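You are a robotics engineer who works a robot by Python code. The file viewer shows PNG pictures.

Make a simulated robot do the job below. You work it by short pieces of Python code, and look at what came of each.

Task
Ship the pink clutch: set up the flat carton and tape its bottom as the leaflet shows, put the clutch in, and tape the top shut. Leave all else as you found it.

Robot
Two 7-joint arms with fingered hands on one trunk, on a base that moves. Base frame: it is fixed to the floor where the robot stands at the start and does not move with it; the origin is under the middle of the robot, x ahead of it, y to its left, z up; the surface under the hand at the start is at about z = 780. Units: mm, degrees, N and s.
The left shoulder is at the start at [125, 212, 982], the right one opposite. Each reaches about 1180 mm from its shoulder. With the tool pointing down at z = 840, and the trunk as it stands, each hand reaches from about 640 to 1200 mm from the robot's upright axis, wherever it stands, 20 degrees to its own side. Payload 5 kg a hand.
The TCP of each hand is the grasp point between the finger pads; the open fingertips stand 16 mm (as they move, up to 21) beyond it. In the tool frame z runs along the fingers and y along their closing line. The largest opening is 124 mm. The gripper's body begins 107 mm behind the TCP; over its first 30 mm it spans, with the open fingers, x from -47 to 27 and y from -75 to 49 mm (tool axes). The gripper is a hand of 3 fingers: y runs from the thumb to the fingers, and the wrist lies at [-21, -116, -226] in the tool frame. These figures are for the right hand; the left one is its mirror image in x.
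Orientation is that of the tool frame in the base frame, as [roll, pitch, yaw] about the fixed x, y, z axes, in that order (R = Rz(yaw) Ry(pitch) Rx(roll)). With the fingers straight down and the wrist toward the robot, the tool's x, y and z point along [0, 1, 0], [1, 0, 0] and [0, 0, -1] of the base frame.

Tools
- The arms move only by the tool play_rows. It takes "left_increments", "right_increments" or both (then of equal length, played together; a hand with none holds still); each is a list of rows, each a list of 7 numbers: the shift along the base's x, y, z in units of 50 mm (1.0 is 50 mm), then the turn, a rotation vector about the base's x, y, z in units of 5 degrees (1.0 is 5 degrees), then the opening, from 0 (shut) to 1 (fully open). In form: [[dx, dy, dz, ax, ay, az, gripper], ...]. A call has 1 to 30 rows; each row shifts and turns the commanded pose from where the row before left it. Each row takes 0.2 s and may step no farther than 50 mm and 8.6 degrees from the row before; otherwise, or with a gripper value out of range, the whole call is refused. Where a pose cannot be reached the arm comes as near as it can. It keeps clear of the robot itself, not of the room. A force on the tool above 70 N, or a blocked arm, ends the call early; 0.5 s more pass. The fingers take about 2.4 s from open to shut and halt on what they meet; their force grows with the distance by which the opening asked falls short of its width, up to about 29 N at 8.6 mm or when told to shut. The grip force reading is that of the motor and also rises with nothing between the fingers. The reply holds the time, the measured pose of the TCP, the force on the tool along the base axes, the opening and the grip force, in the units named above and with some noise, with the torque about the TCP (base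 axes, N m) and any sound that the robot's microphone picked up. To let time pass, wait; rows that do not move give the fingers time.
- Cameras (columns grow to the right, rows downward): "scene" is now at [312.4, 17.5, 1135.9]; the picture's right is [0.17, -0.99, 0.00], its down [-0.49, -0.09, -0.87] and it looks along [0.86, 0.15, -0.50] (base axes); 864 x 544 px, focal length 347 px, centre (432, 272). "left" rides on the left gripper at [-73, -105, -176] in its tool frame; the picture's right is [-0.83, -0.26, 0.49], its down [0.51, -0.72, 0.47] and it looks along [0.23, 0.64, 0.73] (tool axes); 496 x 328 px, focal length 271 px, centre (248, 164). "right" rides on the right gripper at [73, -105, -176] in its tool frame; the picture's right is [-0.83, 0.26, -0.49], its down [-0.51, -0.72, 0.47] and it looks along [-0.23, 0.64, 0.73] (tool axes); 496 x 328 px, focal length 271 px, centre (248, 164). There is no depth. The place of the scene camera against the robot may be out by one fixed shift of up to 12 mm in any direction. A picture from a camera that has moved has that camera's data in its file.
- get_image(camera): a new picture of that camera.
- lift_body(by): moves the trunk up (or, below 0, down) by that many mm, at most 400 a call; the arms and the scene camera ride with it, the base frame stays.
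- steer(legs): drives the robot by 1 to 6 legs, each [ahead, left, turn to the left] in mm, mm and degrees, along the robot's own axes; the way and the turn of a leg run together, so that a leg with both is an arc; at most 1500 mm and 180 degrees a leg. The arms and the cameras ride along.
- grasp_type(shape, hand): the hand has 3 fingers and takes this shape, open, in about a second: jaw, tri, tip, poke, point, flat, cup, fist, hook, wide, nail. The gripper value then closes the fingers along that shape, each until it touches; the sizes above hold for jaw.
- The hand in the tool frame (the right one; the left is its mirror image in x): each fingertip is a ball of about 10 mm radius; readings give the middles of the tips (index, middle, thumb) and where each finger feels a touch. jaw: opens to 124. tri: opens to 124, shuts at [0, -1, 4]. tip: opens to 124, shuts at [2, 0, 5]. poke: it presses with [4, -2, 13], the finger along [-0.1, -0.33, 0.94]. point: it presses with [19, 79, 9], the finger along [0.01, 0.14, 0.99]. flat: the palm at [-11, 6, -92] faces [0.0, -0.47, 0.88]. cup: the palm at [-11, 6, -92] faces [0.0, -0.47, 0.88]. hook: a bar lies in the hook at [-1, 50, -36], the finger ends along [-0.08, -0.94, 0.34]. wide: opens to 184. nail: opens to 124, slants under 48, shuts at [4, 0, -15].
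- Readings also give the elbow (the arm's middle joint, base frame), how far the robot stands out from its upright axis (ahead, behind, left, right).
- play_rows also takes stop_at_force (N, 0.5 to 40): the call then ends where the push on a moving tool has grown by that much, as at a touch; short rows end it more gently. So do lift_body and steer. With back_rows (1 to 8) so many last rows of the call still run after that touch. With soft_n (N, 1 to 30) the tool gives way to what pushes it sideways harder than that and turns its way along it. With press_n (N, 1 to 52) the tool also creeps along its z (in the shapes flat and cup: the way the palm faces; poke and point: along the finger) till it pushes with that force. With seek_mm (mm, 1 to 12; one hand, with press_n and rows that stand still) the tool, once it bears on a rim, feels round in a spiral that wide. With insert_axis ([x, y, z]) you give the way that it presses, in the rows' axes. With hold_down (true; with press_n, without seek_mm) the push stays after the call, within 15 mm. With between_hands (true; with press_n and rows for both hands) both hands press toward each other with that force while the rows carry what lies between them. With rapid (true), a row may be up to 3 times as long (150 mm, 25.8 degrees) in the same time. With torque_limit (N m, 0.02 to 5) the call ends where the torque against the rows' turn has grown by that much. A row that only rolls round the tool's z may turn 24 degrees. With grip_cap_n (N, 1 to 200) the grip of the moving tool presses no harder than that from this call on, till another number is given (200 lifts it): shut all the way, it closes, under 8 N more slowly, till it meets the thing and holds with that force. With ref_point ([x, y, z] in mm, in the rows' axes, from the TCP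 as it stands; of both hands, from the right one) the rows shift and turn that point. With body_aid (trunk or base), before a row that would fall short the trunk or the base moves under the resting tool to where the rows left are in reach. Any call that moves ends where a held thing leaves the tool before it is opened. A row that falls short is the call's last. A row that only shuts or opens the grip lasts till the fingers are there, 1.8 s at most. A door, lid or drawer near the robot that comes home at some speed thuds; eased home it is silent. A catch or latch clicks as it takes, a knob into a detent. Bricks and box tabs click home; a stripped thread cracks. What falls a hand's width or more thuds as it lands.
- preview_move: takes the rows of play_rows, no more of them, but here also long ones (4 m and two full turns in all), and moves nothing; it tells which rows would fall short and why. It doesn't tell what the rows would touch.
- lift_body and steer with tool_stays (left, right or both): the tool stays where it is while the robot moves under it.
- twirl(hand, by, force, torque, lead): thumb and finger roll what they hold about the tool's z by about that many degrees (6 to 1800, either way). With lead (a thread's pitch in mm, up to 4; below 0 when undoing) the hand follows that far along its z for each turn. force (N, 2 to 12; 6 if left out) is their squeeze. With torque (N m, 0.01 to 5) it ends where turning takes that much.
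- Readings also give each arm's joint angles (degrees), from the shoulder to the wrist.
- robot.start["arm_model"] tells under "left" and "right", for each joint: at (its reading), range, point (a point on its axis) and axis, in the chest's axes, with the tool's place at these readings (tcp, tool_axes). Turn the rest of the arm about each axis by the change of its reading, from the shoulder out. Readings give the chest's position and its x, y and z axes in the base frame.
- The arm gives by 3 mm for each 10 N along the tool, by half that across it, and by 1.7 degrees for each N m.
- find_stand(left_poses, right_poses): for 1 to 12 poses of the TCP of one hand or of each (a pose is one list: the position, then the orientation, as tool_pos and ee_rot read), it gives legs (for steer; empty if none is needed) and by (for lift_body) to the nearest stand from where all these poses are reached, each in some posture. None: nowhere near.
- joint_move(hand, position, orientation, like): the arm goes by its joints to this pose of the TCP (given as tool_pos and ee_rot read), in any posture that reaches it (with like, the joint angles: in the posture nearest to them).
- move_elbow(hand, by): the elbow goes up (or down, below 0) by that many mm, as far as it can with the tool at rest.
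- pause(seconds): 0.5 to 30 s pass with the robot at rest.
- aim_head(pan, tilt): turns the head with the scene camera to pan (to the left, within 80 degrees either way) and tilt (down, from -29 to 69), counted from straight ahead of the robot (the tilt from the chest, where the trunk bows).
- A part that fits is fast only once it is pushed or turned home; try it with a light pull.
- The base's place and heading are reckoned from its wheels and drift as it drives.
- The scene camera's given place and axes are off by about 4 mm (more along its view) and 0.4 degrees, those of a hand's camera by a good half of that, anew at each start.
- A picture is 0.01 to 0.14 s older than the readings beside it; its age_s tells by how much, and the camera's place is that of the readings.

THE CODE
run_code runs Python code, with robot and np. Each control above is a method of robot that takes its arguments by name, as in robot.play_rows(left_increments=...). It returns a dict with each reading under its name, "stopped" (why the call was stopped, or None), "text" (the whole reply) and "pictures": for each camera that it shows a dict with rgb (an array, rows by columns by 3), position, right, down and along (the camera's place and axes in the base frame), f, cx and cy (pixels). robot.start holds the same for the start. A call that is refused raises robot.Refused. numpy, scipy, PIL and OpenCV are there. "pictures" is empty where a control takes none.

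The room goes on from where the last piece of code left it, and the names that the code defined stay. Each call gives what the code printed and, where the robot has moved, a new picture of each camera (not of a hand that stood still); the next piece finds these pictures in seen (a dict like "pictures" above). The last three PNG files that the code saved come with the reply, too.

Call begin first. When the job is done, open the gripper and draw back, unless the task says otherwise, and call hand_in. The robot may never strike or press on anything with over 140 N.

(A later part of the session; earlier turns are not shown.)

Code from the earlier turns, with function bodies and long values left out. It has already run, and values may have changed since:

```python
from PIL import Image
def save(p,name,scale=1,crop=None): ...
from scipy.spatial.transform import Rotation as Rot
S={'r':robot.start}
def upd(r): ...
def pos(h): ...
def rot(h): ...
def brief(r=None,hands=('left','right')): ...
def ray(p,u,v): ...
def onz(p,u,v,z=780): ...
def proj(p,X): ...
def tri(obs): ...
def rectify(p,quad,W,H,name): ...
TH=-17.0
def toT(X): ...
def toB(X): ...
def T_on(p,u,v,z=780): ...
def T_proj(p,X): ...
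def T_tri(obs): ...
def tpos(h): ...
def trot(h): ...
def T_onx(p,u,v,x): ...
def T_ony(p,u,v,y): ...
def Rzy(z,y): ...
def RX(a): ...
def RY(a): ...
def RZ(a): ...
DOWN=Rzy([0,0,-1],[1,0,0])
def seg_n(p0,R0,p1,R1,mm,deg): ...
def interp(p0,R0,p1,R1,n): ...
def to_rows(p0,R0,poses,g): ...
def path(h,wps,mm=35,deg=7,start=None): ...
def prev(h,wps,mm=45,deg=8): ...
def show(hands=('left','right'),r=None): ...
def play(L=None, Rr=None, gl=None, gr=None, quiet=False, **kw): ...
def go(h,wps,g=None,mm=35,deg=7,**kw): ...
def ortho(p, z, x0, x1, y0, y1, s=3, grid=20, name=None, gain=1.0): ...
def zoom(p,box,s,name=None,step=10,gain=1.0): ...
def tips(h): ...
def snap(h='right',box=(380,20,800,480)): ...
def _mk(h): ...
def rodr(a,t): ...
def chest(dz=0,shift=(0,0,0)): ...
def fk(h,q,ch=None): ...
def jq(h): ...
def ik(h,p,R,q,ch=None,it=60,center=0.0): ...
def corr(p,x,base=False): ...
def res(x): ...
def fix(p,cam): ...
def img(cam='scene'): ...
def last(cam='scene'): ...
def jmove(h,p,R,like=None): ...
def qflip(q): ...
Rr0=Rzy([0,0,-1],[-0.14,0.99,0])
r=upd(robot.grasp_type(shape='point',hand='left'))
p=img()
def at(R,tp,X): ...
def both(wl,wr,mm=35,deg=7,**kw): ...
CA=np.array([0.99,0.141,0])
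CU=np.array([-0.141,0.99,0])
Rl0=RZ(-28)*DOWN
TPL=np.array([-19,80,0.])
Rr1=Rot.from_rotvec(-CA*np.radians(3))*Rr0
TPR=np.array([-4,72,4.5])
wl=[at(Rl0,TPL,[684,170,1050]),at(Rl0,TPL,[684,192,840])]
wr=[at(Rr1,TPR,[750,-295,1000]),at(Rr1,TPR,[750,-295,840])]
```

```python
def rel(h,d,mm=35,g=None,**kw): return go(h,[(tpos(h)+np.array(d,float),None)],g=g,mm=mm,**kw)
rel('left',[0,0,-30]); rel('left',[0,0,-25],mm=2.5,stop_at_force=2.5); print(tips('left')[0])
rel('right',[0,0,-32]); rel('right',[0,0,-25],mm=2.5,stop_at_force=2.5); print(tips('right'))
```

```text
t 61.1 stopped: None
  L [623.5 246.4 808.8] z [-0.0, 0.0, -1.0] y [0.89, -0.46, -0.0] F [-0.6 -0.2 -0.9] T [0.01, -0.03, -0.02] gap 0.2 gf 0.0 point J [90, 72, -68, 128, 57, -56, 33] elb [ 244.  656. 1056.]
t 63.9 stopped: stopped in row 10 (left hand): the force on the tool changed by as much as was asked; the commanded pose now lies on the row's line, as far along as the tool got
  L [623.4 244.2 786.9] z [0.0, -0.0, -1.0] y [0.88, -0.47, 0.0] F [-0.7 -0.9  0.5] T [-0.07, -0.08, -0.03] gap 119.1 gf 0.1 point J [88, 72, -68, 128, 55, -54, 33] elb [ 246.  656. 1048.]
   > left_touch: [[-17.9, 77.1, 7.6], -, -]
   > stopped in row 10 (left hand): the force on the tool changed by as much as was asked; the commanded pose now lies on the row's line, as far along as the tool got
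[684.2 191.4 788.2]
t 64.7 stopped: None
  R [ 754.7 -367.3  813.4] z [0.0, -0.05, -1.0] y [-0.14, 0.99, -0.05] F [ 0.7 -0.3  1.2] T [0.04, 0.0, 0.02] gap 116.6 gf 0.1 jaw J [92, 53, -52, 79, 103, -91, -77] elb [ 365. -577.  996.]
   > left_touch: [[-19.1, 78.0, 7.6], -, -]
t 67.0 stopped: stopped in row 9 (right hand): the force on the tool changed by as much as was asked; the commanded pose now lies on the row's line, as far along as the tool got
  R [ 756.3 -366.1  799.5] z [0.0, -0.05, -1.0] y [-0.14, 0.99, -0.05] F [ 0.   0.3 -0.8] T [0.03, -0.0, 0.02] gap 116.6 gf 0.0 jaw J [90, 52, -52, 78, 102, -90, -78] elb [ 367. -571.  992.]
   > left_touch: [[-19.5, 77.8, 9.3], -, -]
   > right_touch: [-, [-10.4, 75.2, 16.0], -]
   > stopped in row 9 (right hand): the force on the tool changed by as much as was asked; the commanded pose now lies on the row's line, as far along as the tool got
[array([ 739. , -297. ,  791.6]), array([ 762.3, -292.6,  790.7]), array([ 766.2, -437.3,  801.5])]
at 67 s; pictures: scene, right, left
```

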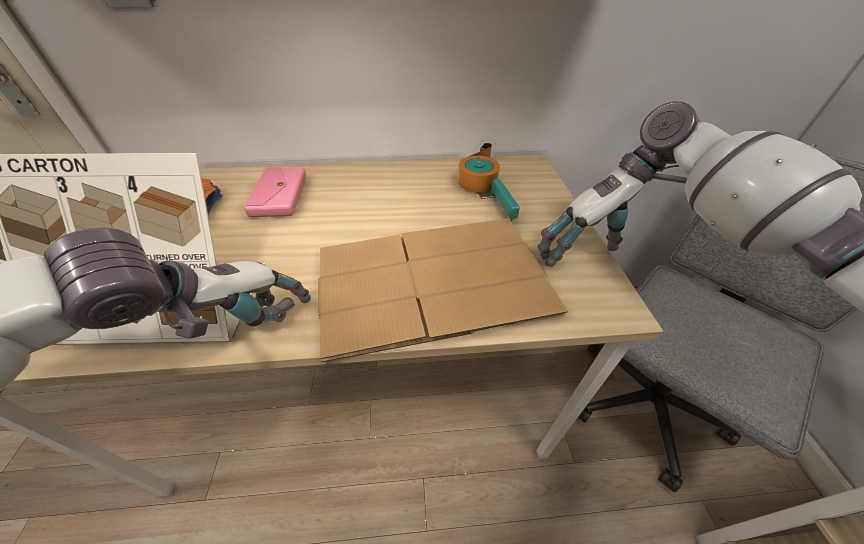

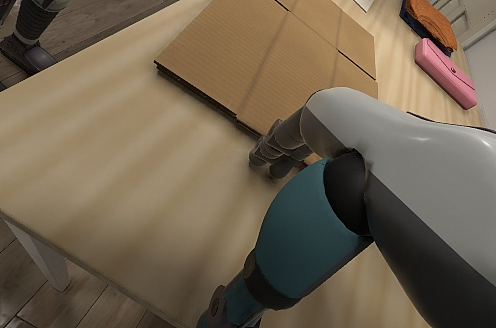

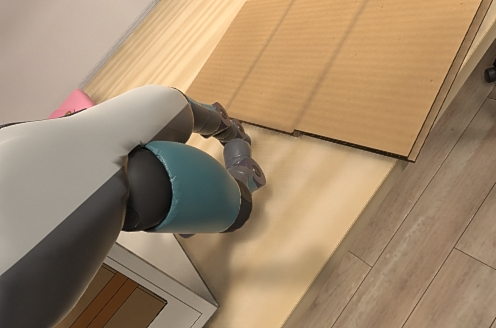

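```python
rel('left',-CU*13+[0,0,0.5],mm=4); print(tips('left')[0])
rel('right',CU*30+[0,0,0.5],mm=2.5,stop_at_force=4); print(tips('right'))
r=upd(robot.pause(seconds=1)); show()
```

```text
t 70.2 stopped: None
  L [624.8 232.2 788.2] z [0.01, -0.0, -1.0] y [0.88, -0.47, 0.01] F [-0.6  1.   1.4] T [-0.06, -0.13, 0.05] gap 0.2 gf 0.0 point J [88, 70, -68, 128, 53, -56, 35] elb [ 253.  651. 1039.]
   > left_touch: [[-19.2, 78.1, 7.5], -, -]
[685.1 179.3 788.6]
t 73.0 stopped: stopped in row 12 (right hand): the force on the tool changed by as much as was asked; the commanded pose now lies on the row's line, as far along as the tool got
  R [ 754.3 -343.4  800.4] z [0.0, -0.05, -1.0] y [-0.14, 0.99, -0.05] F [ 0.7 -4.6  0.4] T [0.1, 0.01, -0.05] gap 116.6 gf 0.1 jaw J [90, 52, -51, 81, 102, -89, -75] elb [ 366. -566.  987.]
   > left_touch: [[-23.8, 83.5, 4.1], -, -]
   > right_touch: [-, [-14.5, 82.7, 3.2], -]
   > stopped in row 12 (right hand): the force on the tool changed by as much as was asked; the commanded pose now lies on the row's line, as far along as the tool got
[array([ 737.2, -274.2,  792.4]), array([ 759.4, -271.4,  792.1]), array([ 764.1, -414.6,  802.5])]
t 74.1 stopped: None
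  L [624.4 232.4 788.4] z [0.01, -0.0, -1.0] y [0.89, -0.46, 0.01] F [-1.5  4.3  1.3] T [-0.04, -0.11, 0.22] gap 0.1 gf 0.1 point J [88, 70, -68, 128, 53, -56, 35] elb [ 257.  650. 1040.]
  R [ 754.2 -343.8  800.1] z [0.0, -0.05, -1.0] y [-0.13, 0.99, -0.05] F [ 1.1 -4.7  1.3] T [0.01, -0.02, -0.03] gap 116.1 gf 0.0 jaw J [90, 52, -51, 81, 102, -89, -75] elb [ 363. -571.  988.]
   > left_mean force: [0.36, 3.03, 1.1]
   > left_touch: [[-23.2, 81.7, 5.0], -, -]
   > right_mean force: [-0.55, -3.99, 1.04]
   > right_touch: [-, [-15.7, 81.7, 3.3], -]
at 74 s; pictures: scene, right, left
```

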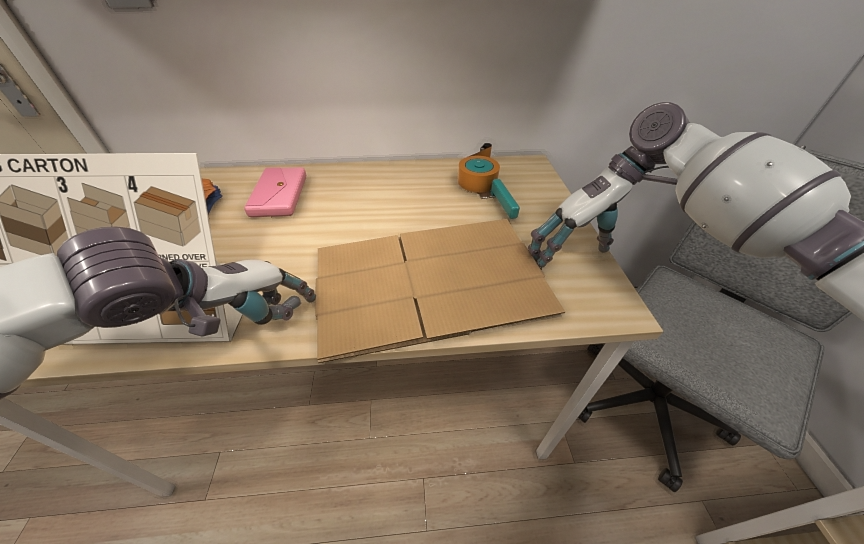

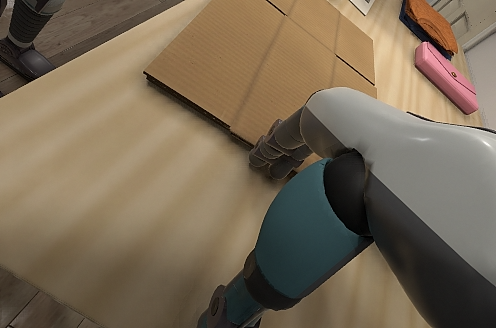

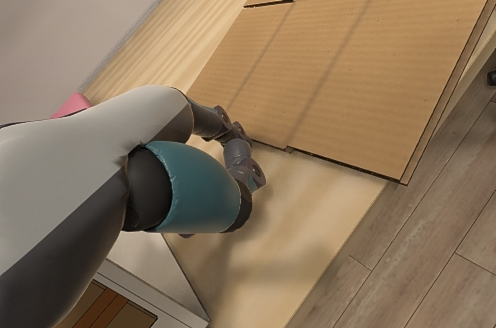

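```python
def arc_open(t0,t1,step=2.0,bias=0.0,rad=177,**kw):
    p0,R0=tpos('right'),trot('right');n=max(1,int(abs(t1-t0)/step));ps=[]
    for k in range(1,n+1):
        t=np.radians(t0+(t1-t0)*k/n);a=np.radians(t0)
        ps.append((p0+CU*(rad*(np.cos(a)-np.cos(t))+bias*min(1,k/2))+np.array([0,0,rad*(np.sin(t)-np.sin(a))]),R0))
    return play(Rr=ps,quiet=True,**kw)
arc_open(3,18,1.5,bias=2); upd(robot.pause(seconds=1)); show()
```

```text
t 79.7 stopped: None
  L [625.5 234.4 788. ] z [0.01, 0.0, -1.0] y [0.89, -0.45, 0.01] F [-1.3  6.9  0.4] T [-0.02, -0.03, 0.43] gap 0.0 gf 0.1 point J [88, 70, -68, 128, 53, -56, 36] elb [ 257.  650. 1040.]
  R [ 752.7 -337.   842.8] z [0.0, -0.05, -1.0] y [-0.13, 0.99, -0.05] F [ 0.9 -6.2  0.4] T [-0.05, -0.06, -0.1] gap 118.4 gf 0.0 jaw J [92, 52, -50, 83, 102, -92, -72] elb [ 374. -570.  999.]
   > left_mean force: [0.8, 7.56, 0.78]
   > left_touch: [[-23.7, 83.7, 3.3], -, -]
   > right_mean force: [-0.94, -6.75, 0.24]
   > right_touch: [-, [-13.6, 81.6, 6.7], -]
at 80 s; pictures: scene, right
```

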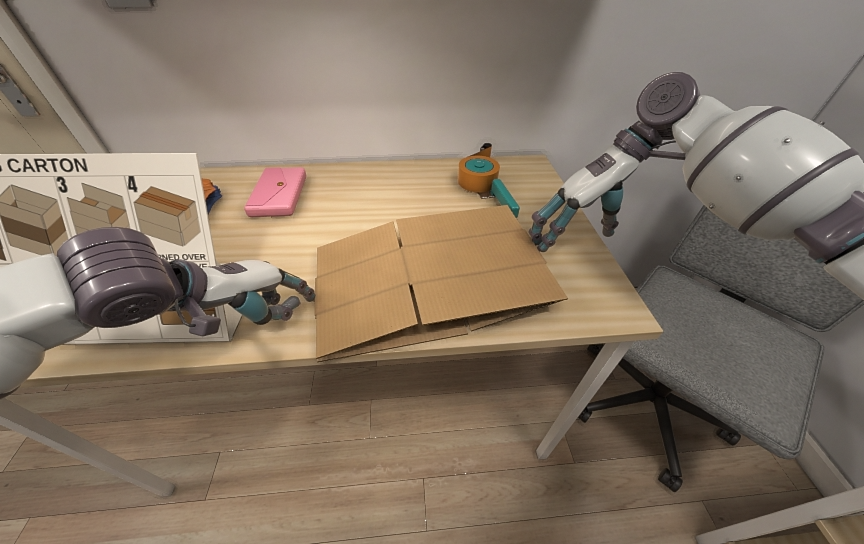

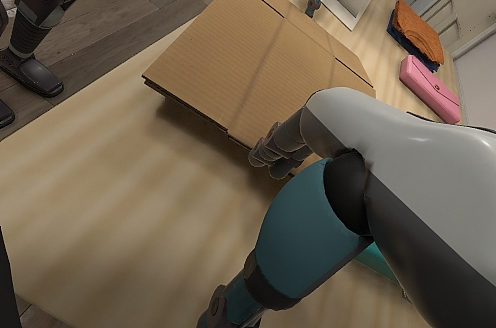

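```python
arc_open(17,30,1.5,bias=0); upd(robot.pause(seconds=0.5)); show()
if abs(toT(S['r']['right_force'])[1])<15:
    arc_open(30,45,1.5,bias=0); upd(robot.pause(seconds=0.5)); show()
```

```text
t 82.3 stopped: None
  L [624.3 235.6 787.6] z [0.01, 0.0, -1.0] y [0.89, -0.45, 0.0] F [-2.5  9.7  0.1] T [0.02, 0.01, 0.48] gap 119.1 gf 0.1 point J [88, 70, -68, 128, 52, -56, 36] elb [ 252.  649. 1042.]
  R [ 750.4 -322.1  883.1] z [0.0, -0.05, -1.0] y [-0.13, 0.99, -0.05] F [  1.5 -10.2   3.2] T [0.12, -0.02, -0.14] gap 117.8 gf 0.0 jaw J [95, 52, -50, 84, 104, -93, -68] elb [ 384. -570. 1013.]
   > left_mean force: [1.65, 9.04, 0.15]
   > left_touch: [[-25.0, 85.2, 2.4], -, -]
   > right_mean force: [-0.86, -9.25, 3.23]
   > right_touch: [-, [-12.7, 80.3, 6.9], -]
t 85.3 stopped: None
  L [624.4 235.7 787.9] z [0.01, 0.0, -1.0] y [0.89, -0.45, 0.01] F [-0.9  9.2  1.1] T [0.03, 0.01, 0.54] gap 119.1 gf 0.0 point J [88, 70, -68, 128, 52, -56, 36] elb [ 252.  649. 1042.]
  R [ 745.1 -293.7  921.8] z [0.01, -0.03, -1.0] y [-0.13, 0.99, -0.03] F [ 2.1 -9.4  7.5] T [0.55, -0.07, -0.23] gap 118.0 gf 0.1 jaw J [97, 50, -49, 87, 104, -94, -63] elb [ 391. -563. 1022.]
   > left_mean force: [1.18, 9.74, 0.15]
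   > left_touch: [[-23.9, 83.5, 1.9], -, -]
   > right_mean force: [-0.6, -10.54, 7.82]
   > right_touch: [-, [-12.1, 81.0, 6.3], -]
at 85 s; pictures: scene, right, left
```

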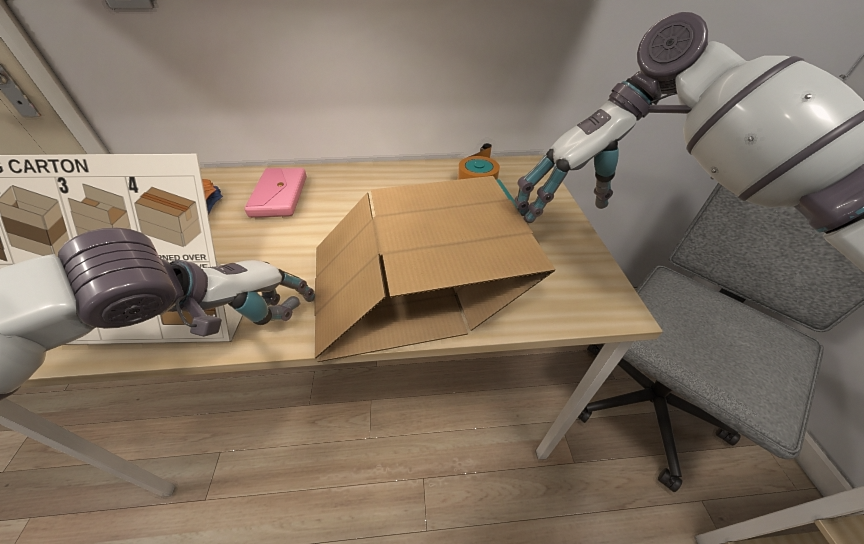

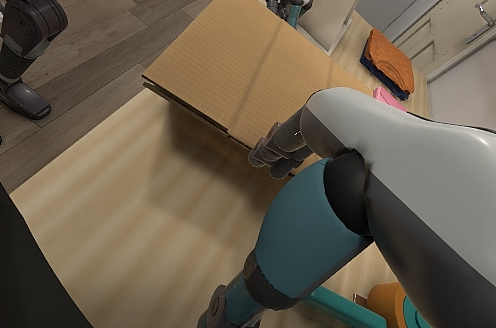

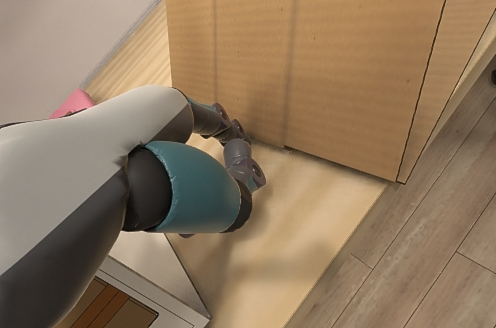

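```python
rel('right',-CU*1.5+[0,0,1.5],quiet=True)
arc_open(45,65,1.5,bias=0); upd(robot.pause(seconds=0.5)); show()
```

```text
t 89.4 stopped: None
  L [624.  235.2 787.8] z [0.01, 0.0, -1.0] y [0.89, -0.45, 0.0] F [-1.2  6.4 -0.2] T [0.04, 0.01, 0.38] gap 0.0 gf 0.0 point J [88, 70, -68, 128, 53, -56, 36] elb [ 253.  652. 1040.]
  R [ 738.6 -243.2  959.7] z [0.01, -0.04, -1.0] y [-0.14, 0.99, -0.04] F [-0.3 -4.3  6.2] T [0.44, -0.04, -0.05] gap 118.0 gf 0.1 jaw J [100, 48, -50, 90, 105, -94, -57] elb [ 410. -546. 1030.]
   > left_mean force: [0.96, 6.65, -0.29]
   > left_touch: [[-25.3, 84.2, 3.0], -, -]
   > right_mean force: [-0.44, -4.55, 5.94]
   > right_touch: [-, [-14.8, 78.6, 10.0], -]
at 89 s; pictures: scene, right, left
```

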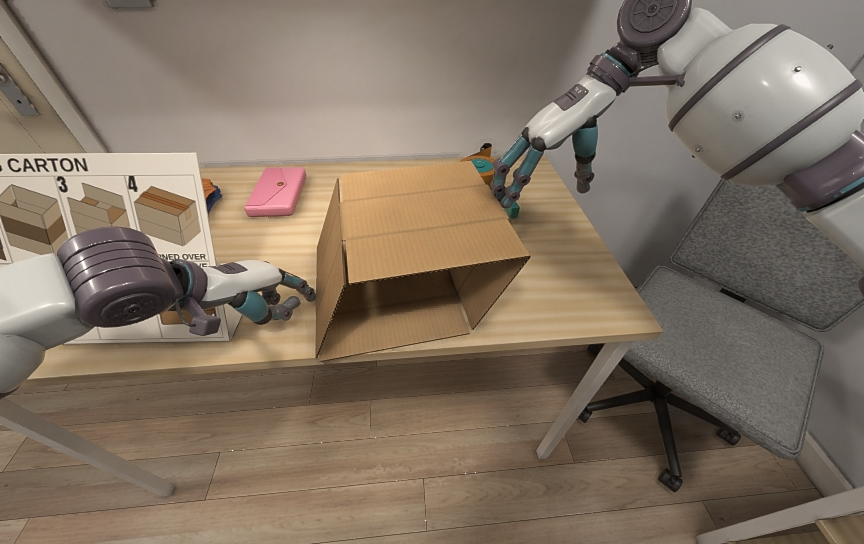

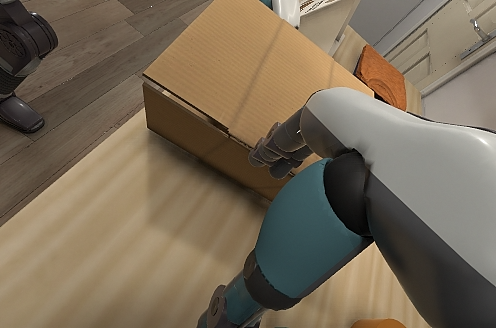

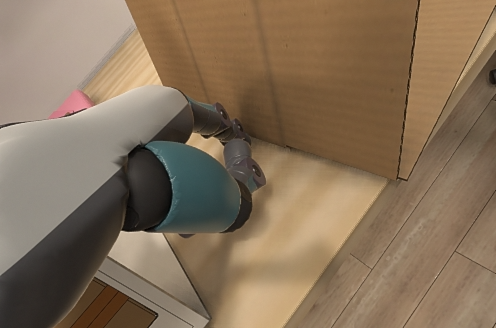

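```python
rel('right',-CU*6+[0,0,0],mm=2); rel('right',-CU*3+[0,0,-8],mm=2,stop_at_force=8); upd(robot.pause(seconds=0.5)); show()
```

```text
t 90.5 stopped: None
  R [ 740.8 -249.7  957.4] z [0.0, -0.04, -1.0] y [-0.13, 0.99, -0.04] F [ 1.1 -3.1  3. ] T [0.23, -0.07, -0.11] gap 118.0 gf 0.1 jaw J [100, 48, -49, 90, 105, -95, -57] elb [ 412. -547. 1029.]
   > left_touch: [[-25.0, 85.5, 2.2], -, -]
   > right_touch: [-, [-16.0, 80.9, 8.9], -]
t 92.1 stopped: stopped in row 5 (right hand): the force on the tool changed by as much as was asked; the commanded pose now lies on the row's line, as far along as the tool got
  R [ 739.9 -250.5  955.5] z [0.0, -0.02, -1.0] y [-0.13, 0.99, -0.02] F [ 0.  -4.2  5.1] T [0.33, -0.03, -0.06] gap 117.3 gf 0.1 jaw J [100, 48, -49, 89, 105, -94, -58] elb [ 411. -547. 1028.]
   > left_touch: [[-26.0, 85.7, 3.2], -, -]
   > right_touch: [-, [-15.3, 80.6, 9.5], -]
   > stopped in row 5 (right hand): the force on the tool changed by as much as was asked; the commanded pose now lies on the row's line, as far along as the tool got
t 92.7 stopped: None
  L [623.6 232.8 788.3] z [0.01, -0.0, -1.0] y [0.89, -0.46, 0.01] F [-0.5  1.7  1.2] T [-0.05, -0.05, 0.05] gap 0.0 gf 0.1 point J [88, 70, -68, 128, 53, -56, 36] elb [ 255.  650. 1042.]
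  R [ 740.2 -252.1  956.9] z [0.0, -0.03, -1.0] y [-0.14, 0.99, -0.03] F [ 0.7 -5.4  7.1] T [0.55, 0.04, -0.03] gap 115.9 gf 0.1 jaw J [100, 48, -49, 89, 105, -95, -58] elb [ 413. -546. 1031.]
   > left_mean force: [-0.27, 2.15, 0.11]
   > left_touch: [[-23.8, 84.9, 5.1], -, -]
   > right_mean force: [-0.95, -4.29, 6.85]
   > right_touch: [[14.0, 79.9, 11.0], [-15.9, 79.3, 7.5], -]
at 93 s; pictures: scene, right
```

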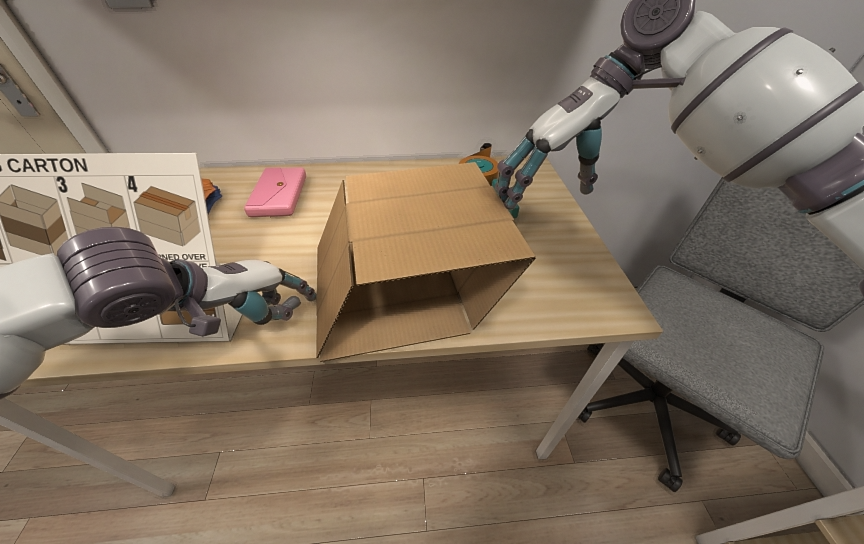

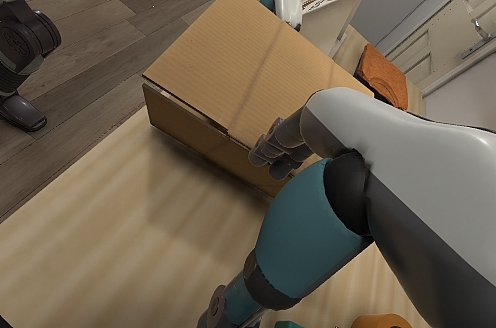

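```python
rel('right',-CU*2+[0,0,5],mm=2,quiet=True)
for a,b in ((62,55),(55,48),(48,41)):
    arc_open(a,b,1.5); upd(robot.pause(seconds=0.5)); show(['right'])
    if 'right_touch' not in S['r']['text']: break
```

```text
t 96.8 stopped: None
  R [ 743.5 -270.3  948.3] z [0.0, -0.05, -1.0] y [-0.14, 0.99, -0.05] F [-0.2 -1.6  0.8] T [0.02, 0.04, -0.02] gap 117.2 gf 0.2 jaw J [100, 49, -49, 88, 104, -96, -60] elb [ 407. -553. 1026.]
   > left_mean force: [-0.32, 1.04, 1.23]
   > left_touch: [[-23.8, 81.7, 5.5], -, -]
   > right_mean force: [-0.17, -1.26, 0.1]
   > right_touch: [[2.5, 79.6, 9.6], [-16.4, 80.5, 9.3], -]
t 98.7 stopped: None
  R [ 743.1 -285.8  933.2] z [0.0, -0.05, -1.0] y [-0.14, 0.99, -0.05] F [ 1.2 -1.8  2. ] T [0.15, -0.02, -0.06] gap 117.1 gf 0.0 jaw J [98, 50, -49, 87, 104, -96, -62] elb [ 395. -561. 1026.]
   > left_mean force: [0.43, 1.35, 1.45]
   > left_touch: [[-22.7, 81.9, 5.0], -, -]
   > right_mean force: [-0.16, -2.98, 2.28]
   > right_touch: [-, [-15.8, 77.3, 9.1], -]
t 100.6 stopped: None
  R [ 746.5 -301.7  917.5] z [0.0, -0.05, -1.0] y [-0.14, 0.99, -0.05] F [ 1.5 -1.5  1.3] T [0.08, -0.02, -0.03] gap 117.5 gf 0.0 jaw J [97, 50, -48, 86, 104, -95, -64] elb [ 394. -564. 1018.]
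   > left_mean force: [0.6, 1.45, 1.13]
   > left_touch: [[-20.6, 81.3, 6.0], -, -]
   > right_mean force: [-0.29, -2.17, 0.97]
   > right_touch: [-, [-14.9, 79.4, 9.6], -]
at 101 s; pictures: scene, right
```

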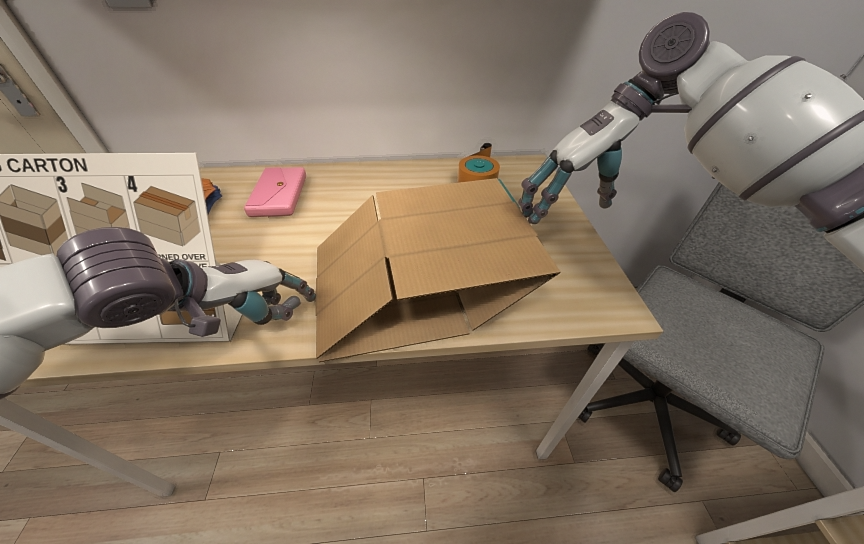

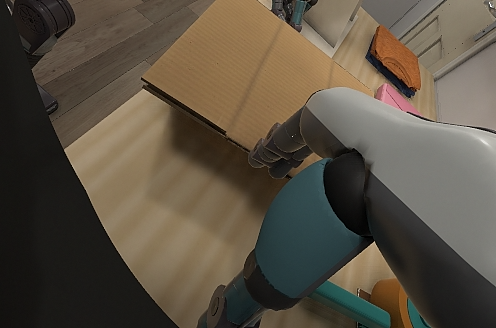

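```python
for a,b in ((41,33),(33,26),(26,20)):
    arc_open(a,b,1.5); rel('right',-CU*1.0,quiet=True); upd(robot.pause(seconds=0.5)); show(['right'])
    if 'right_touch' not in S['r']['text']: break
```

```text
t 105.4 stopped: None
  R [ 750.8 -317.3  896.9] z [0.0, -0.05, -1.0] y [-0.14, 0.99, -0.05] F [-0.4  0.6  0.3] T [-0.0, -0.03, 0.02] gap 117.5 gf 0.0 jaw J [96, 51, -48, 85, 103, -95, -67] elb [ 387. -568. 1014.]
   > left_mean force: [0.27, 0.12, 0.85]
   > left_touch: [[-19.4, 77.8, 7.8], -, -]
   > right_mean force: [-0.15, -0.15, -0.2]
at 105 s; pictures: scene, right, left
```

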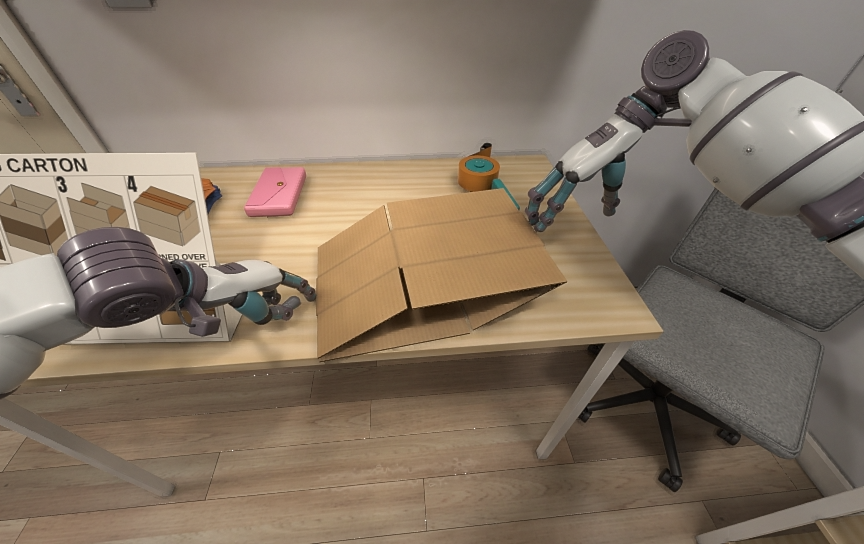

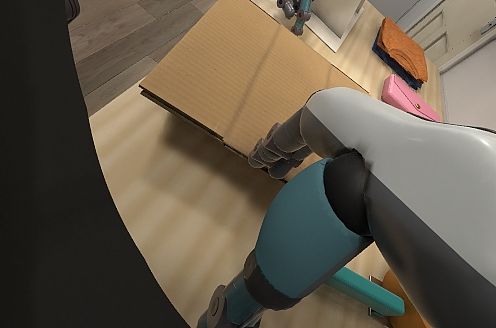

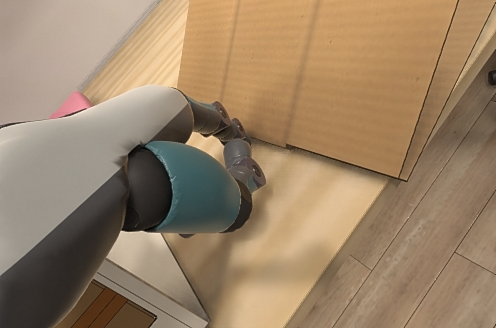

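```python
Rr2=Rot.from_rotvec(CA*np.radians(18))*Rr0
tp=tpos('right')+trot('right').apply(TPR); print(tp)
go('right',[at(trot('right'),TPR,tp-CU*15),at(Rr2,TPR,tp-CU*15+[0,0,-30])],mm=10,deg=4)
rel('right',CU*30,mm=2,stop_at_force=1.8); upd(robot.pause(seconds=0.5)); show()
print(tpos('right')+trot('right').apply(TPR))
```

```text
[ 744.7 -245.7  888.9]
t 109.5 stopped: None
  R [ 751.9 -330.4  842.1] z [-0.04, 0.31, -0.95] y [-0.13, 0.94, 0.31] F [-0.1 -0.3  0.5] T [0.02, -0.02, -0.01] gap 117.5 gf 0.0 jaw J [86, 50, -42, 74, 118, -92, -80] elb [ 363. -567.  964.]
   > left_touch: [[-18.8, 77.6, 8.7], -, -]
t 111.2 stopped: stopped in row 6 (right hand): the force on the tool changed by as much as was asked; the commanded pose now lies on the row's line, as far along as the tool got
  R [ 749.9 -321.2  843.8] z [-0.04, 0.31, -0.95] y [-0.13, 0.94, 0.31] F [-1.1 -1.3  1.1] T [0.06, -0.02, 0.02] gap 117.3 gf 0.0 jaw J [86, 50, -43, 75, 119, -91, -80] elb [ 363. -567.  970.]
   > left_touch: [[-24.4, 82.9, 4.2], -, -]
   > right_touch: [-, [-16.1, 84.4, -0.8], -]
   > stopped in row 6 (right hand): the force on the tool changed by as much as was asked; the commanded pose now lies on the row's line, as far along as the tool got
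t 111.8 stopped: None
  L [624.9 234.7 789.1] z [0.01, -0.0, -1.0] y [0.89, -0.46, 0.01] F [-0.6  1.5  0.6] T [-0.03, -0.04, 0.08] gap 0.0 gf 0.0 point J [88, 70, -68, 128, 53, -56, 36] elb [ 252.  652. 1043.]
  R [ 751.6 -321.9  843.2] z [-0.04, 0.31, -0.95] y [-0.13, 0.94, 0.31] F [-0.2 -2.3  0.2] T [0.12, 0.02, -0.01] gap 117.9 gf 0.1 jaw J [86, 50, -43, 75, 119, -91, -80] elb [ 363. -567.  970.]
   > left_mean force: [-0.02, 1.53, 0.37]
   > left_touch: [[-22.2, 81.8, 4.6], -, -]
   > right_mean force: [-0.5, -1.71, 0.46]
   > right_touch: [-, [-15.5, 84.2, -1.1], -]
[ 745.7 -252.3  861.4]
at 112 s; pictures: scene, right, left
```

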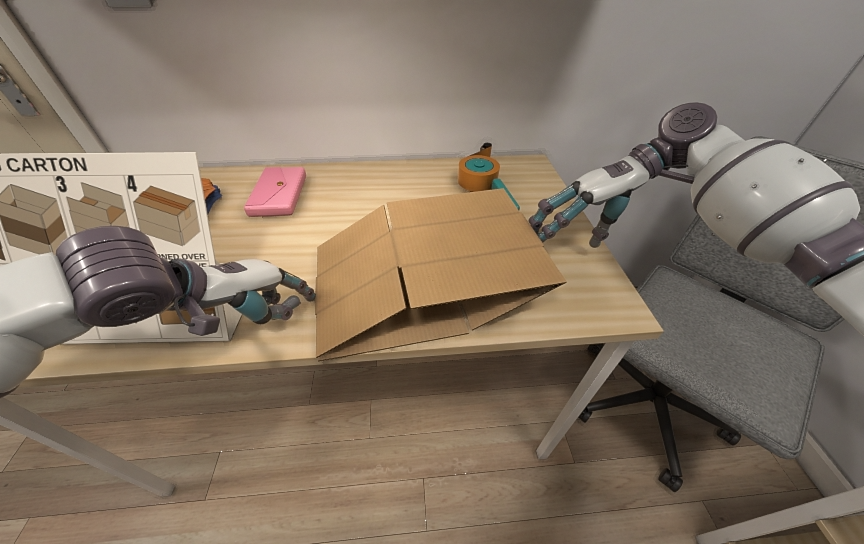

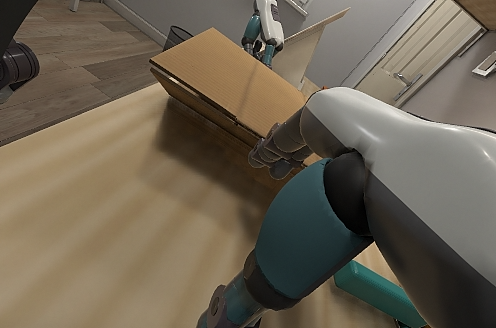

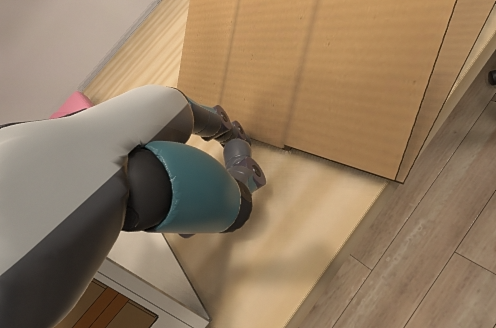

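```python
for a,b in ((30,50),(50,70),(70,92)):
    r=arc_open(a,b,2,rad=175); upd(robot.pause(seconds=0.5)); show(['right'])
    if np.linalg.norm(S['r']['right_force'])>14: break
```

```text
t 116.8 stopped: None
  R [ 745.6 -283.4  889.3] z [-0.04, 0.31, -0.95] y [-0.13, 0.94, 0.31] F [ 1.1 -1.5  0.5] T [0.15, 0.02, -0.01] gap 117.5 gf 0.1 jaw J [88, 50, -42, 80, 119, -90, -73] elb [ 371. -561.  975.]
   > left_mean force: [-0.05, 2.27, -0.29]
   > left_touch: [[-25.2, 85.3, 4.4], -, -]
   > right_mean force: [0.41, -2.03, 0.77]
   > right_touch: [-, [-15.8, 87.1, -5.6], -]
t 119.8 stopped: None
  R [ 737.8 -232.1  918.9] z [-0.04, 0.31, -0.95] y [-0.13, 0.94, 0.32] F [ 1.2 -1.1  1.3] T [0.21, 0.03, -0.03] gap 117.5 gf 0.1 jaw J [90, 48, -43, 86, 118, -87, -66] elb [ 381. -554.  980.]
   > left_mean force: [0.14, 1.24, -0.27]
   > left_touch: [[-23.3, 84.1, 4.4], -, -]
   > right_mean force: [-0.06, -1.59, 1.99]
   > right_touch: [-, [-15.4, 87.5, -6.4], -]
t 123.0 stopped: None
  R [ 727.6 -166.7  928.9] z [-0.04, 0.31, -0.95] y [-0.13, 0.94, 0.31] F [ 0.4 -1.   0.1] T [0.07, -0.01, -0.02] gap 117.6 gf 0.2 jaw J [91, 46, -45, 91, 116, -83, -60] elb [ 398. -535.  972.]
   > left_mean force: [0.48, 1.35, 0.13]
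   > left_touch: [[-25.7, 86.5, -1.3], -, -]
   > right_mean force: [-0.79, -0.94, 0.13]
   > right_touch: [-, [-16.0, 87.9, -7.0], -]
at 123 s; pictures: scene, right, left
```

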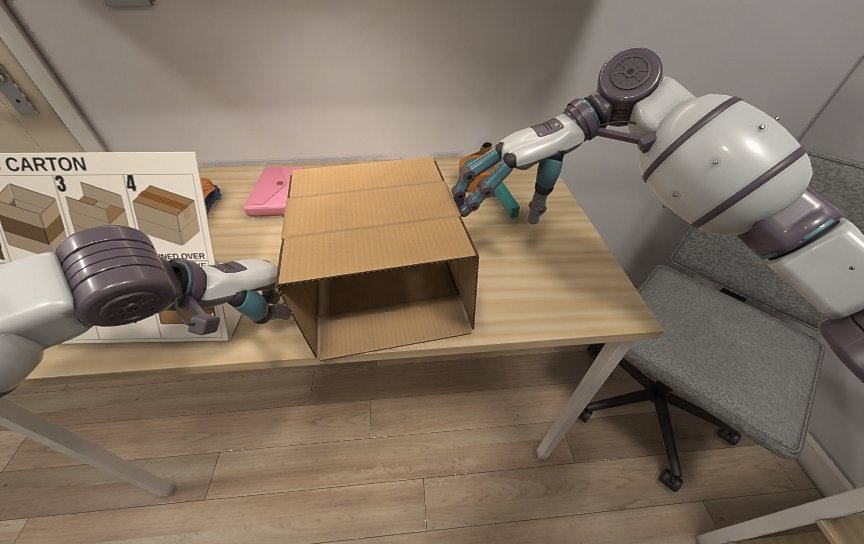

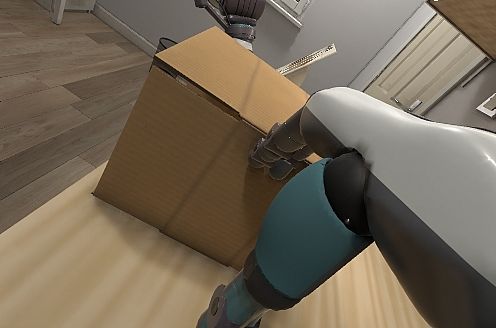

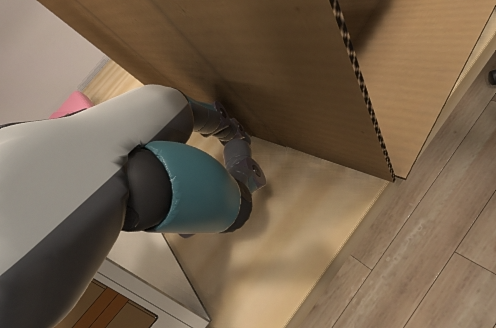

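```python
arc_open(92,56,3,rad=175); rel('right',-CU*10,quiet=True)
rel('left',CU*8+[0,0,15],quiet=True)
Rl1=RZ(-25)*RY(-15)*DOWN
go('left',[at(Rl0,TPL,[600,200,830]),at(Rl0,TPL,[520,190,850]),at(Rl1,TPL,[520,40,850])],mm=25); show(['right'])
p=img(); zoom(p,(260,140,560,380),4,'a.png',20)
```

```text
t 131.0 stopped: None
  L [508.2 253.  837.2] z [0.0, -0.01, -1.0] y [0.88, -0.47, 0.01] F [ 1.  -0.3  0.2] T [-0.01, 0.03, -0.02] gap 118.9 gf 0.0 point J [85, 85, -65, 144, 55, -54, 39] elb [ 159.  683. 1106.]
   > left hand out of reach, approached as far as the arm can: row 6 (row 6: joint 4 at its end (1 is at the shoulder); short by 8.0 mm and 0.0 degrees)
t 131.0 stopped: None
  R [ 743.5 -279.8  899.5] z [-0.05, 0.31, -0.95] y [-0.13, 0.94, 0.31] F [-0.1 -0.2  1. ] T [0.04, -0.01, 0.01] gap 117.9 gf 0.1 jaw J [89, 50, -43, 81, 119, -90, -72] elb [ 372. -563.  979.]
   > left hand out of reach, approached as far as the arm can: row 6 (row 6: joint 4 at its end (1 is at the shoulder); short by 8.0 mm and 0.0 degrees)
at 131 s; pictures: scene, right, left, a.png
```

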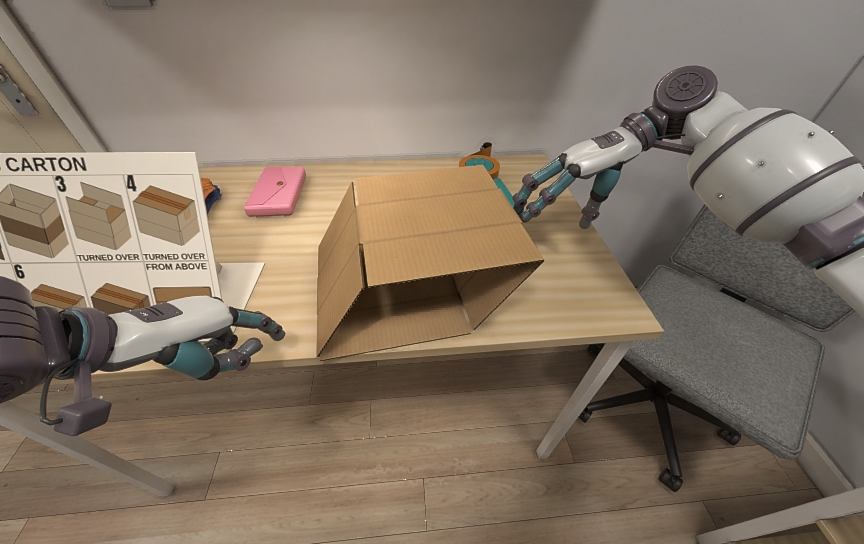

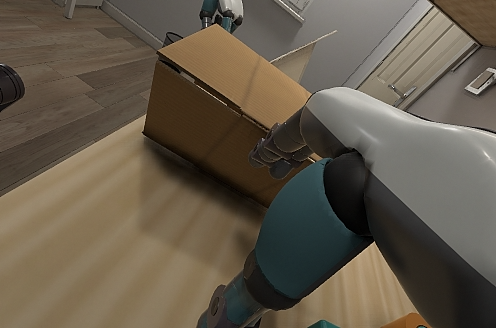

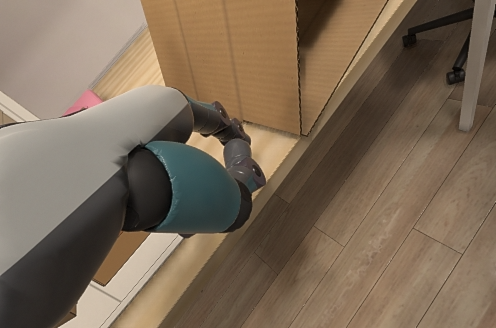

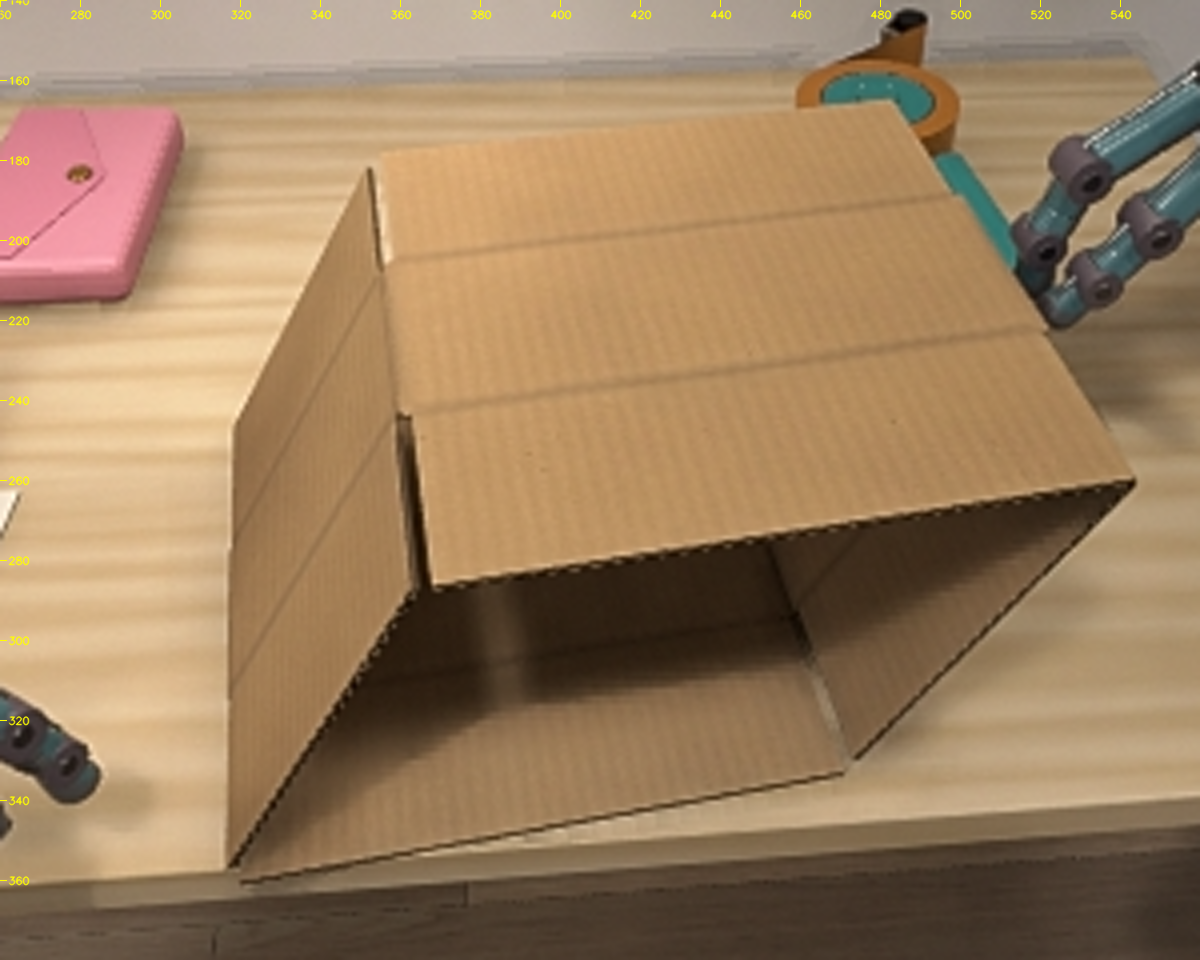

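```python
def basepose():
    x,y,hd=S['r']['robot x, y, heading']; return toT([x,y,0])[:2],round(hd-TH,1)
rel('right',[0,-60,10],quiet=True)
p0=img()
r=upd(robot.steer(legs=[[-150,-40,0]])); show(); print(basepose())
upd(robot.aim_head(pan=0,tilt=40))
p=img()
a=zoom(p0,(220,130,560,380),2.2,None,20); b=zoom(p,(270,130,560,380),2.2,None,20);Image.fromarray(np.hstack([a,b])).save('a.png')
```

```text
t 136.0 stopped: None
  L [358.7 213.7 836.2] z [0.0, -0.01, -1.0] y [0.88, -0.47, 0.01] F [ 0.2 -0.   0.9] T [-0.01, -0.0, 0.03] gap 118.9 gf 0.1 point J [85, 85, -64, 144, 56, -54, 39] elb [   9.  647. 1107.]
  R [ 591.9 -376.2  910.8] z [-0.04, 0.31, -0.95] y [-0.14, 0.94, 0.31] F [-0.2 -0.6  0.8] T [0.02, 0.02, 0.0] gap 117.9 gf 0.0 jaw J [90, 53, -42, 77, 121, -94, -75] elb [ 210. -617.  993.]
(array([-148.8,  -41.6]), -0.1)
at 137 s; pictures: scene, right, left, a.png
```

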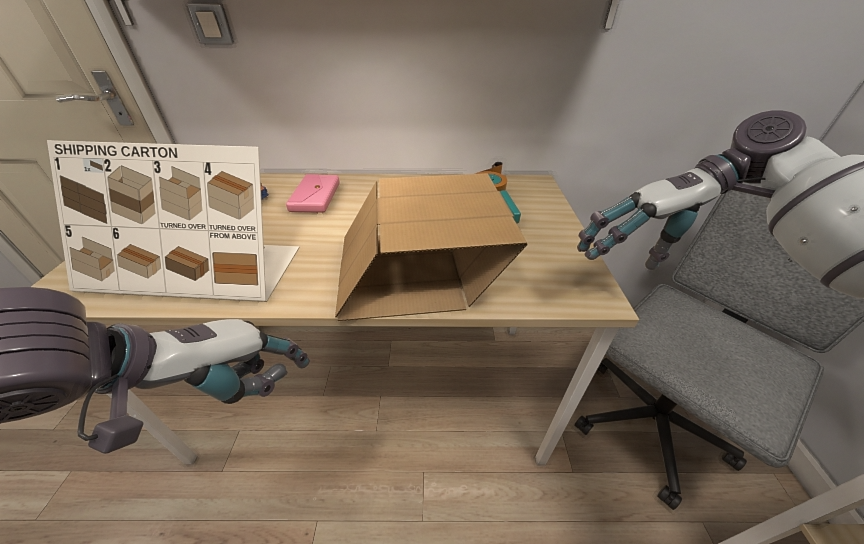

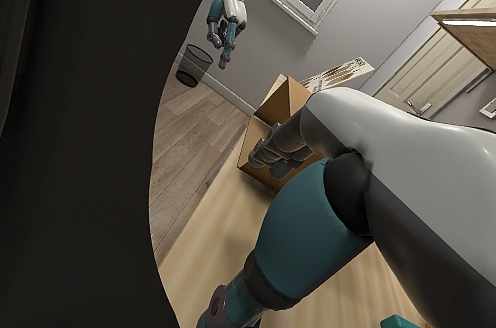

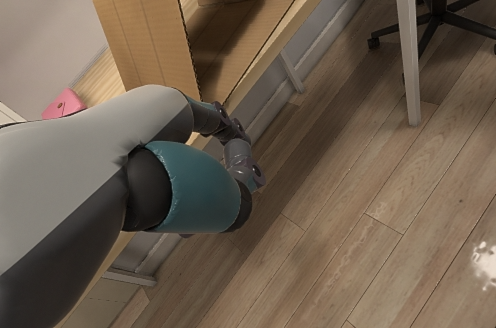

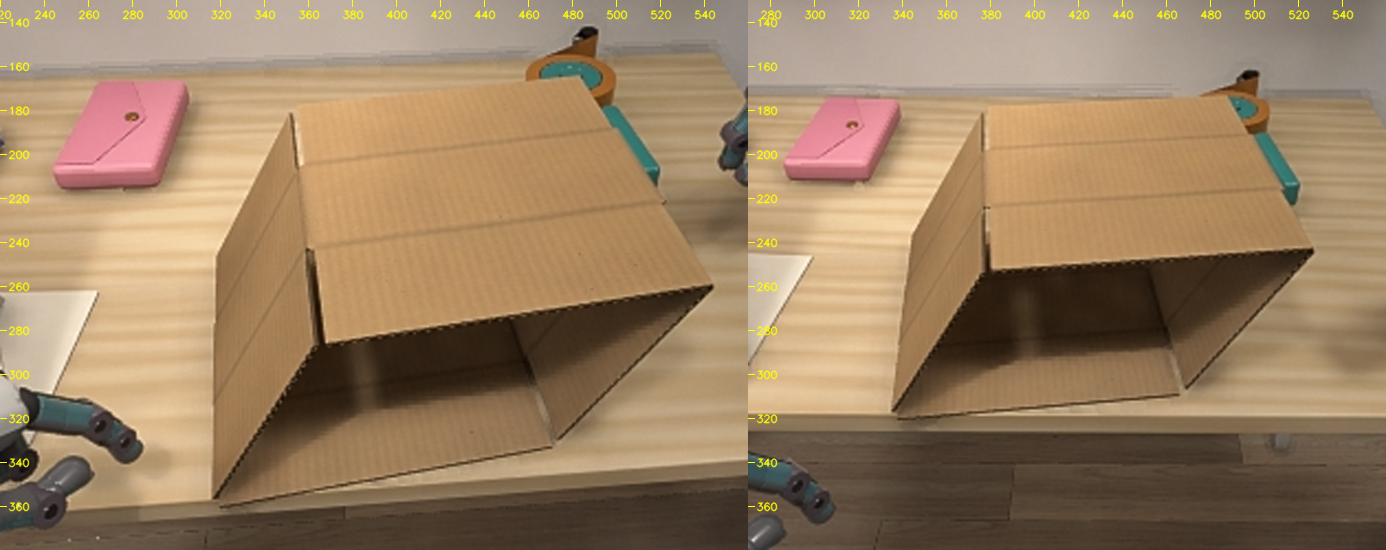

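```python
print(T_on(p0,320,360.3,782),T_on(p,338,320.5,782))
print(T_on(p0,470.5,333,782),T_on(p,465.5,309,782))
print(T_on(p0,279.5,183.3,815),T_on(p,317.5,187,815))
print(T_tri([(p0,368,286),(p,380,252.5)]),T_tri([(p0,543.5,260.5),(p,526.5,244)]))
Rl1=RZ(-20)*RY(-10)*DOWN; print(Rl1.as_matrix())
wl=[at(Rl1,TPL,[500,10,840]),at(Rl1,TPL,[602,10,812])]
prev('left',wl)
```

```text
[546.8 144.5 782. ] [546.  142.7 782. ]
[ 579.6 -104.8  782. ] [ 579.2 -105.3  782. ]
[1037.3  306.   815. ] [1035.1  301.9  815. ]
(array([560.5,  49.1, 936.3]), array([0., 0.])) (array([ 599.3, -204.5,  927.8]), array([0.3, 0.2]))
[[ 0.3  0.9  0.2]
 [ 0.9 -0.3 -0.1]
 [ 0.   0.2 -1. ]]
every row is in reach
left fingertips at the last pose, as now bent (base frame): [[577.0, -164.0, 812.0], [520.0, -79.0, 866.0], [539.0, -140.0, 836.0]]
at 139 s; pictures: scene
```

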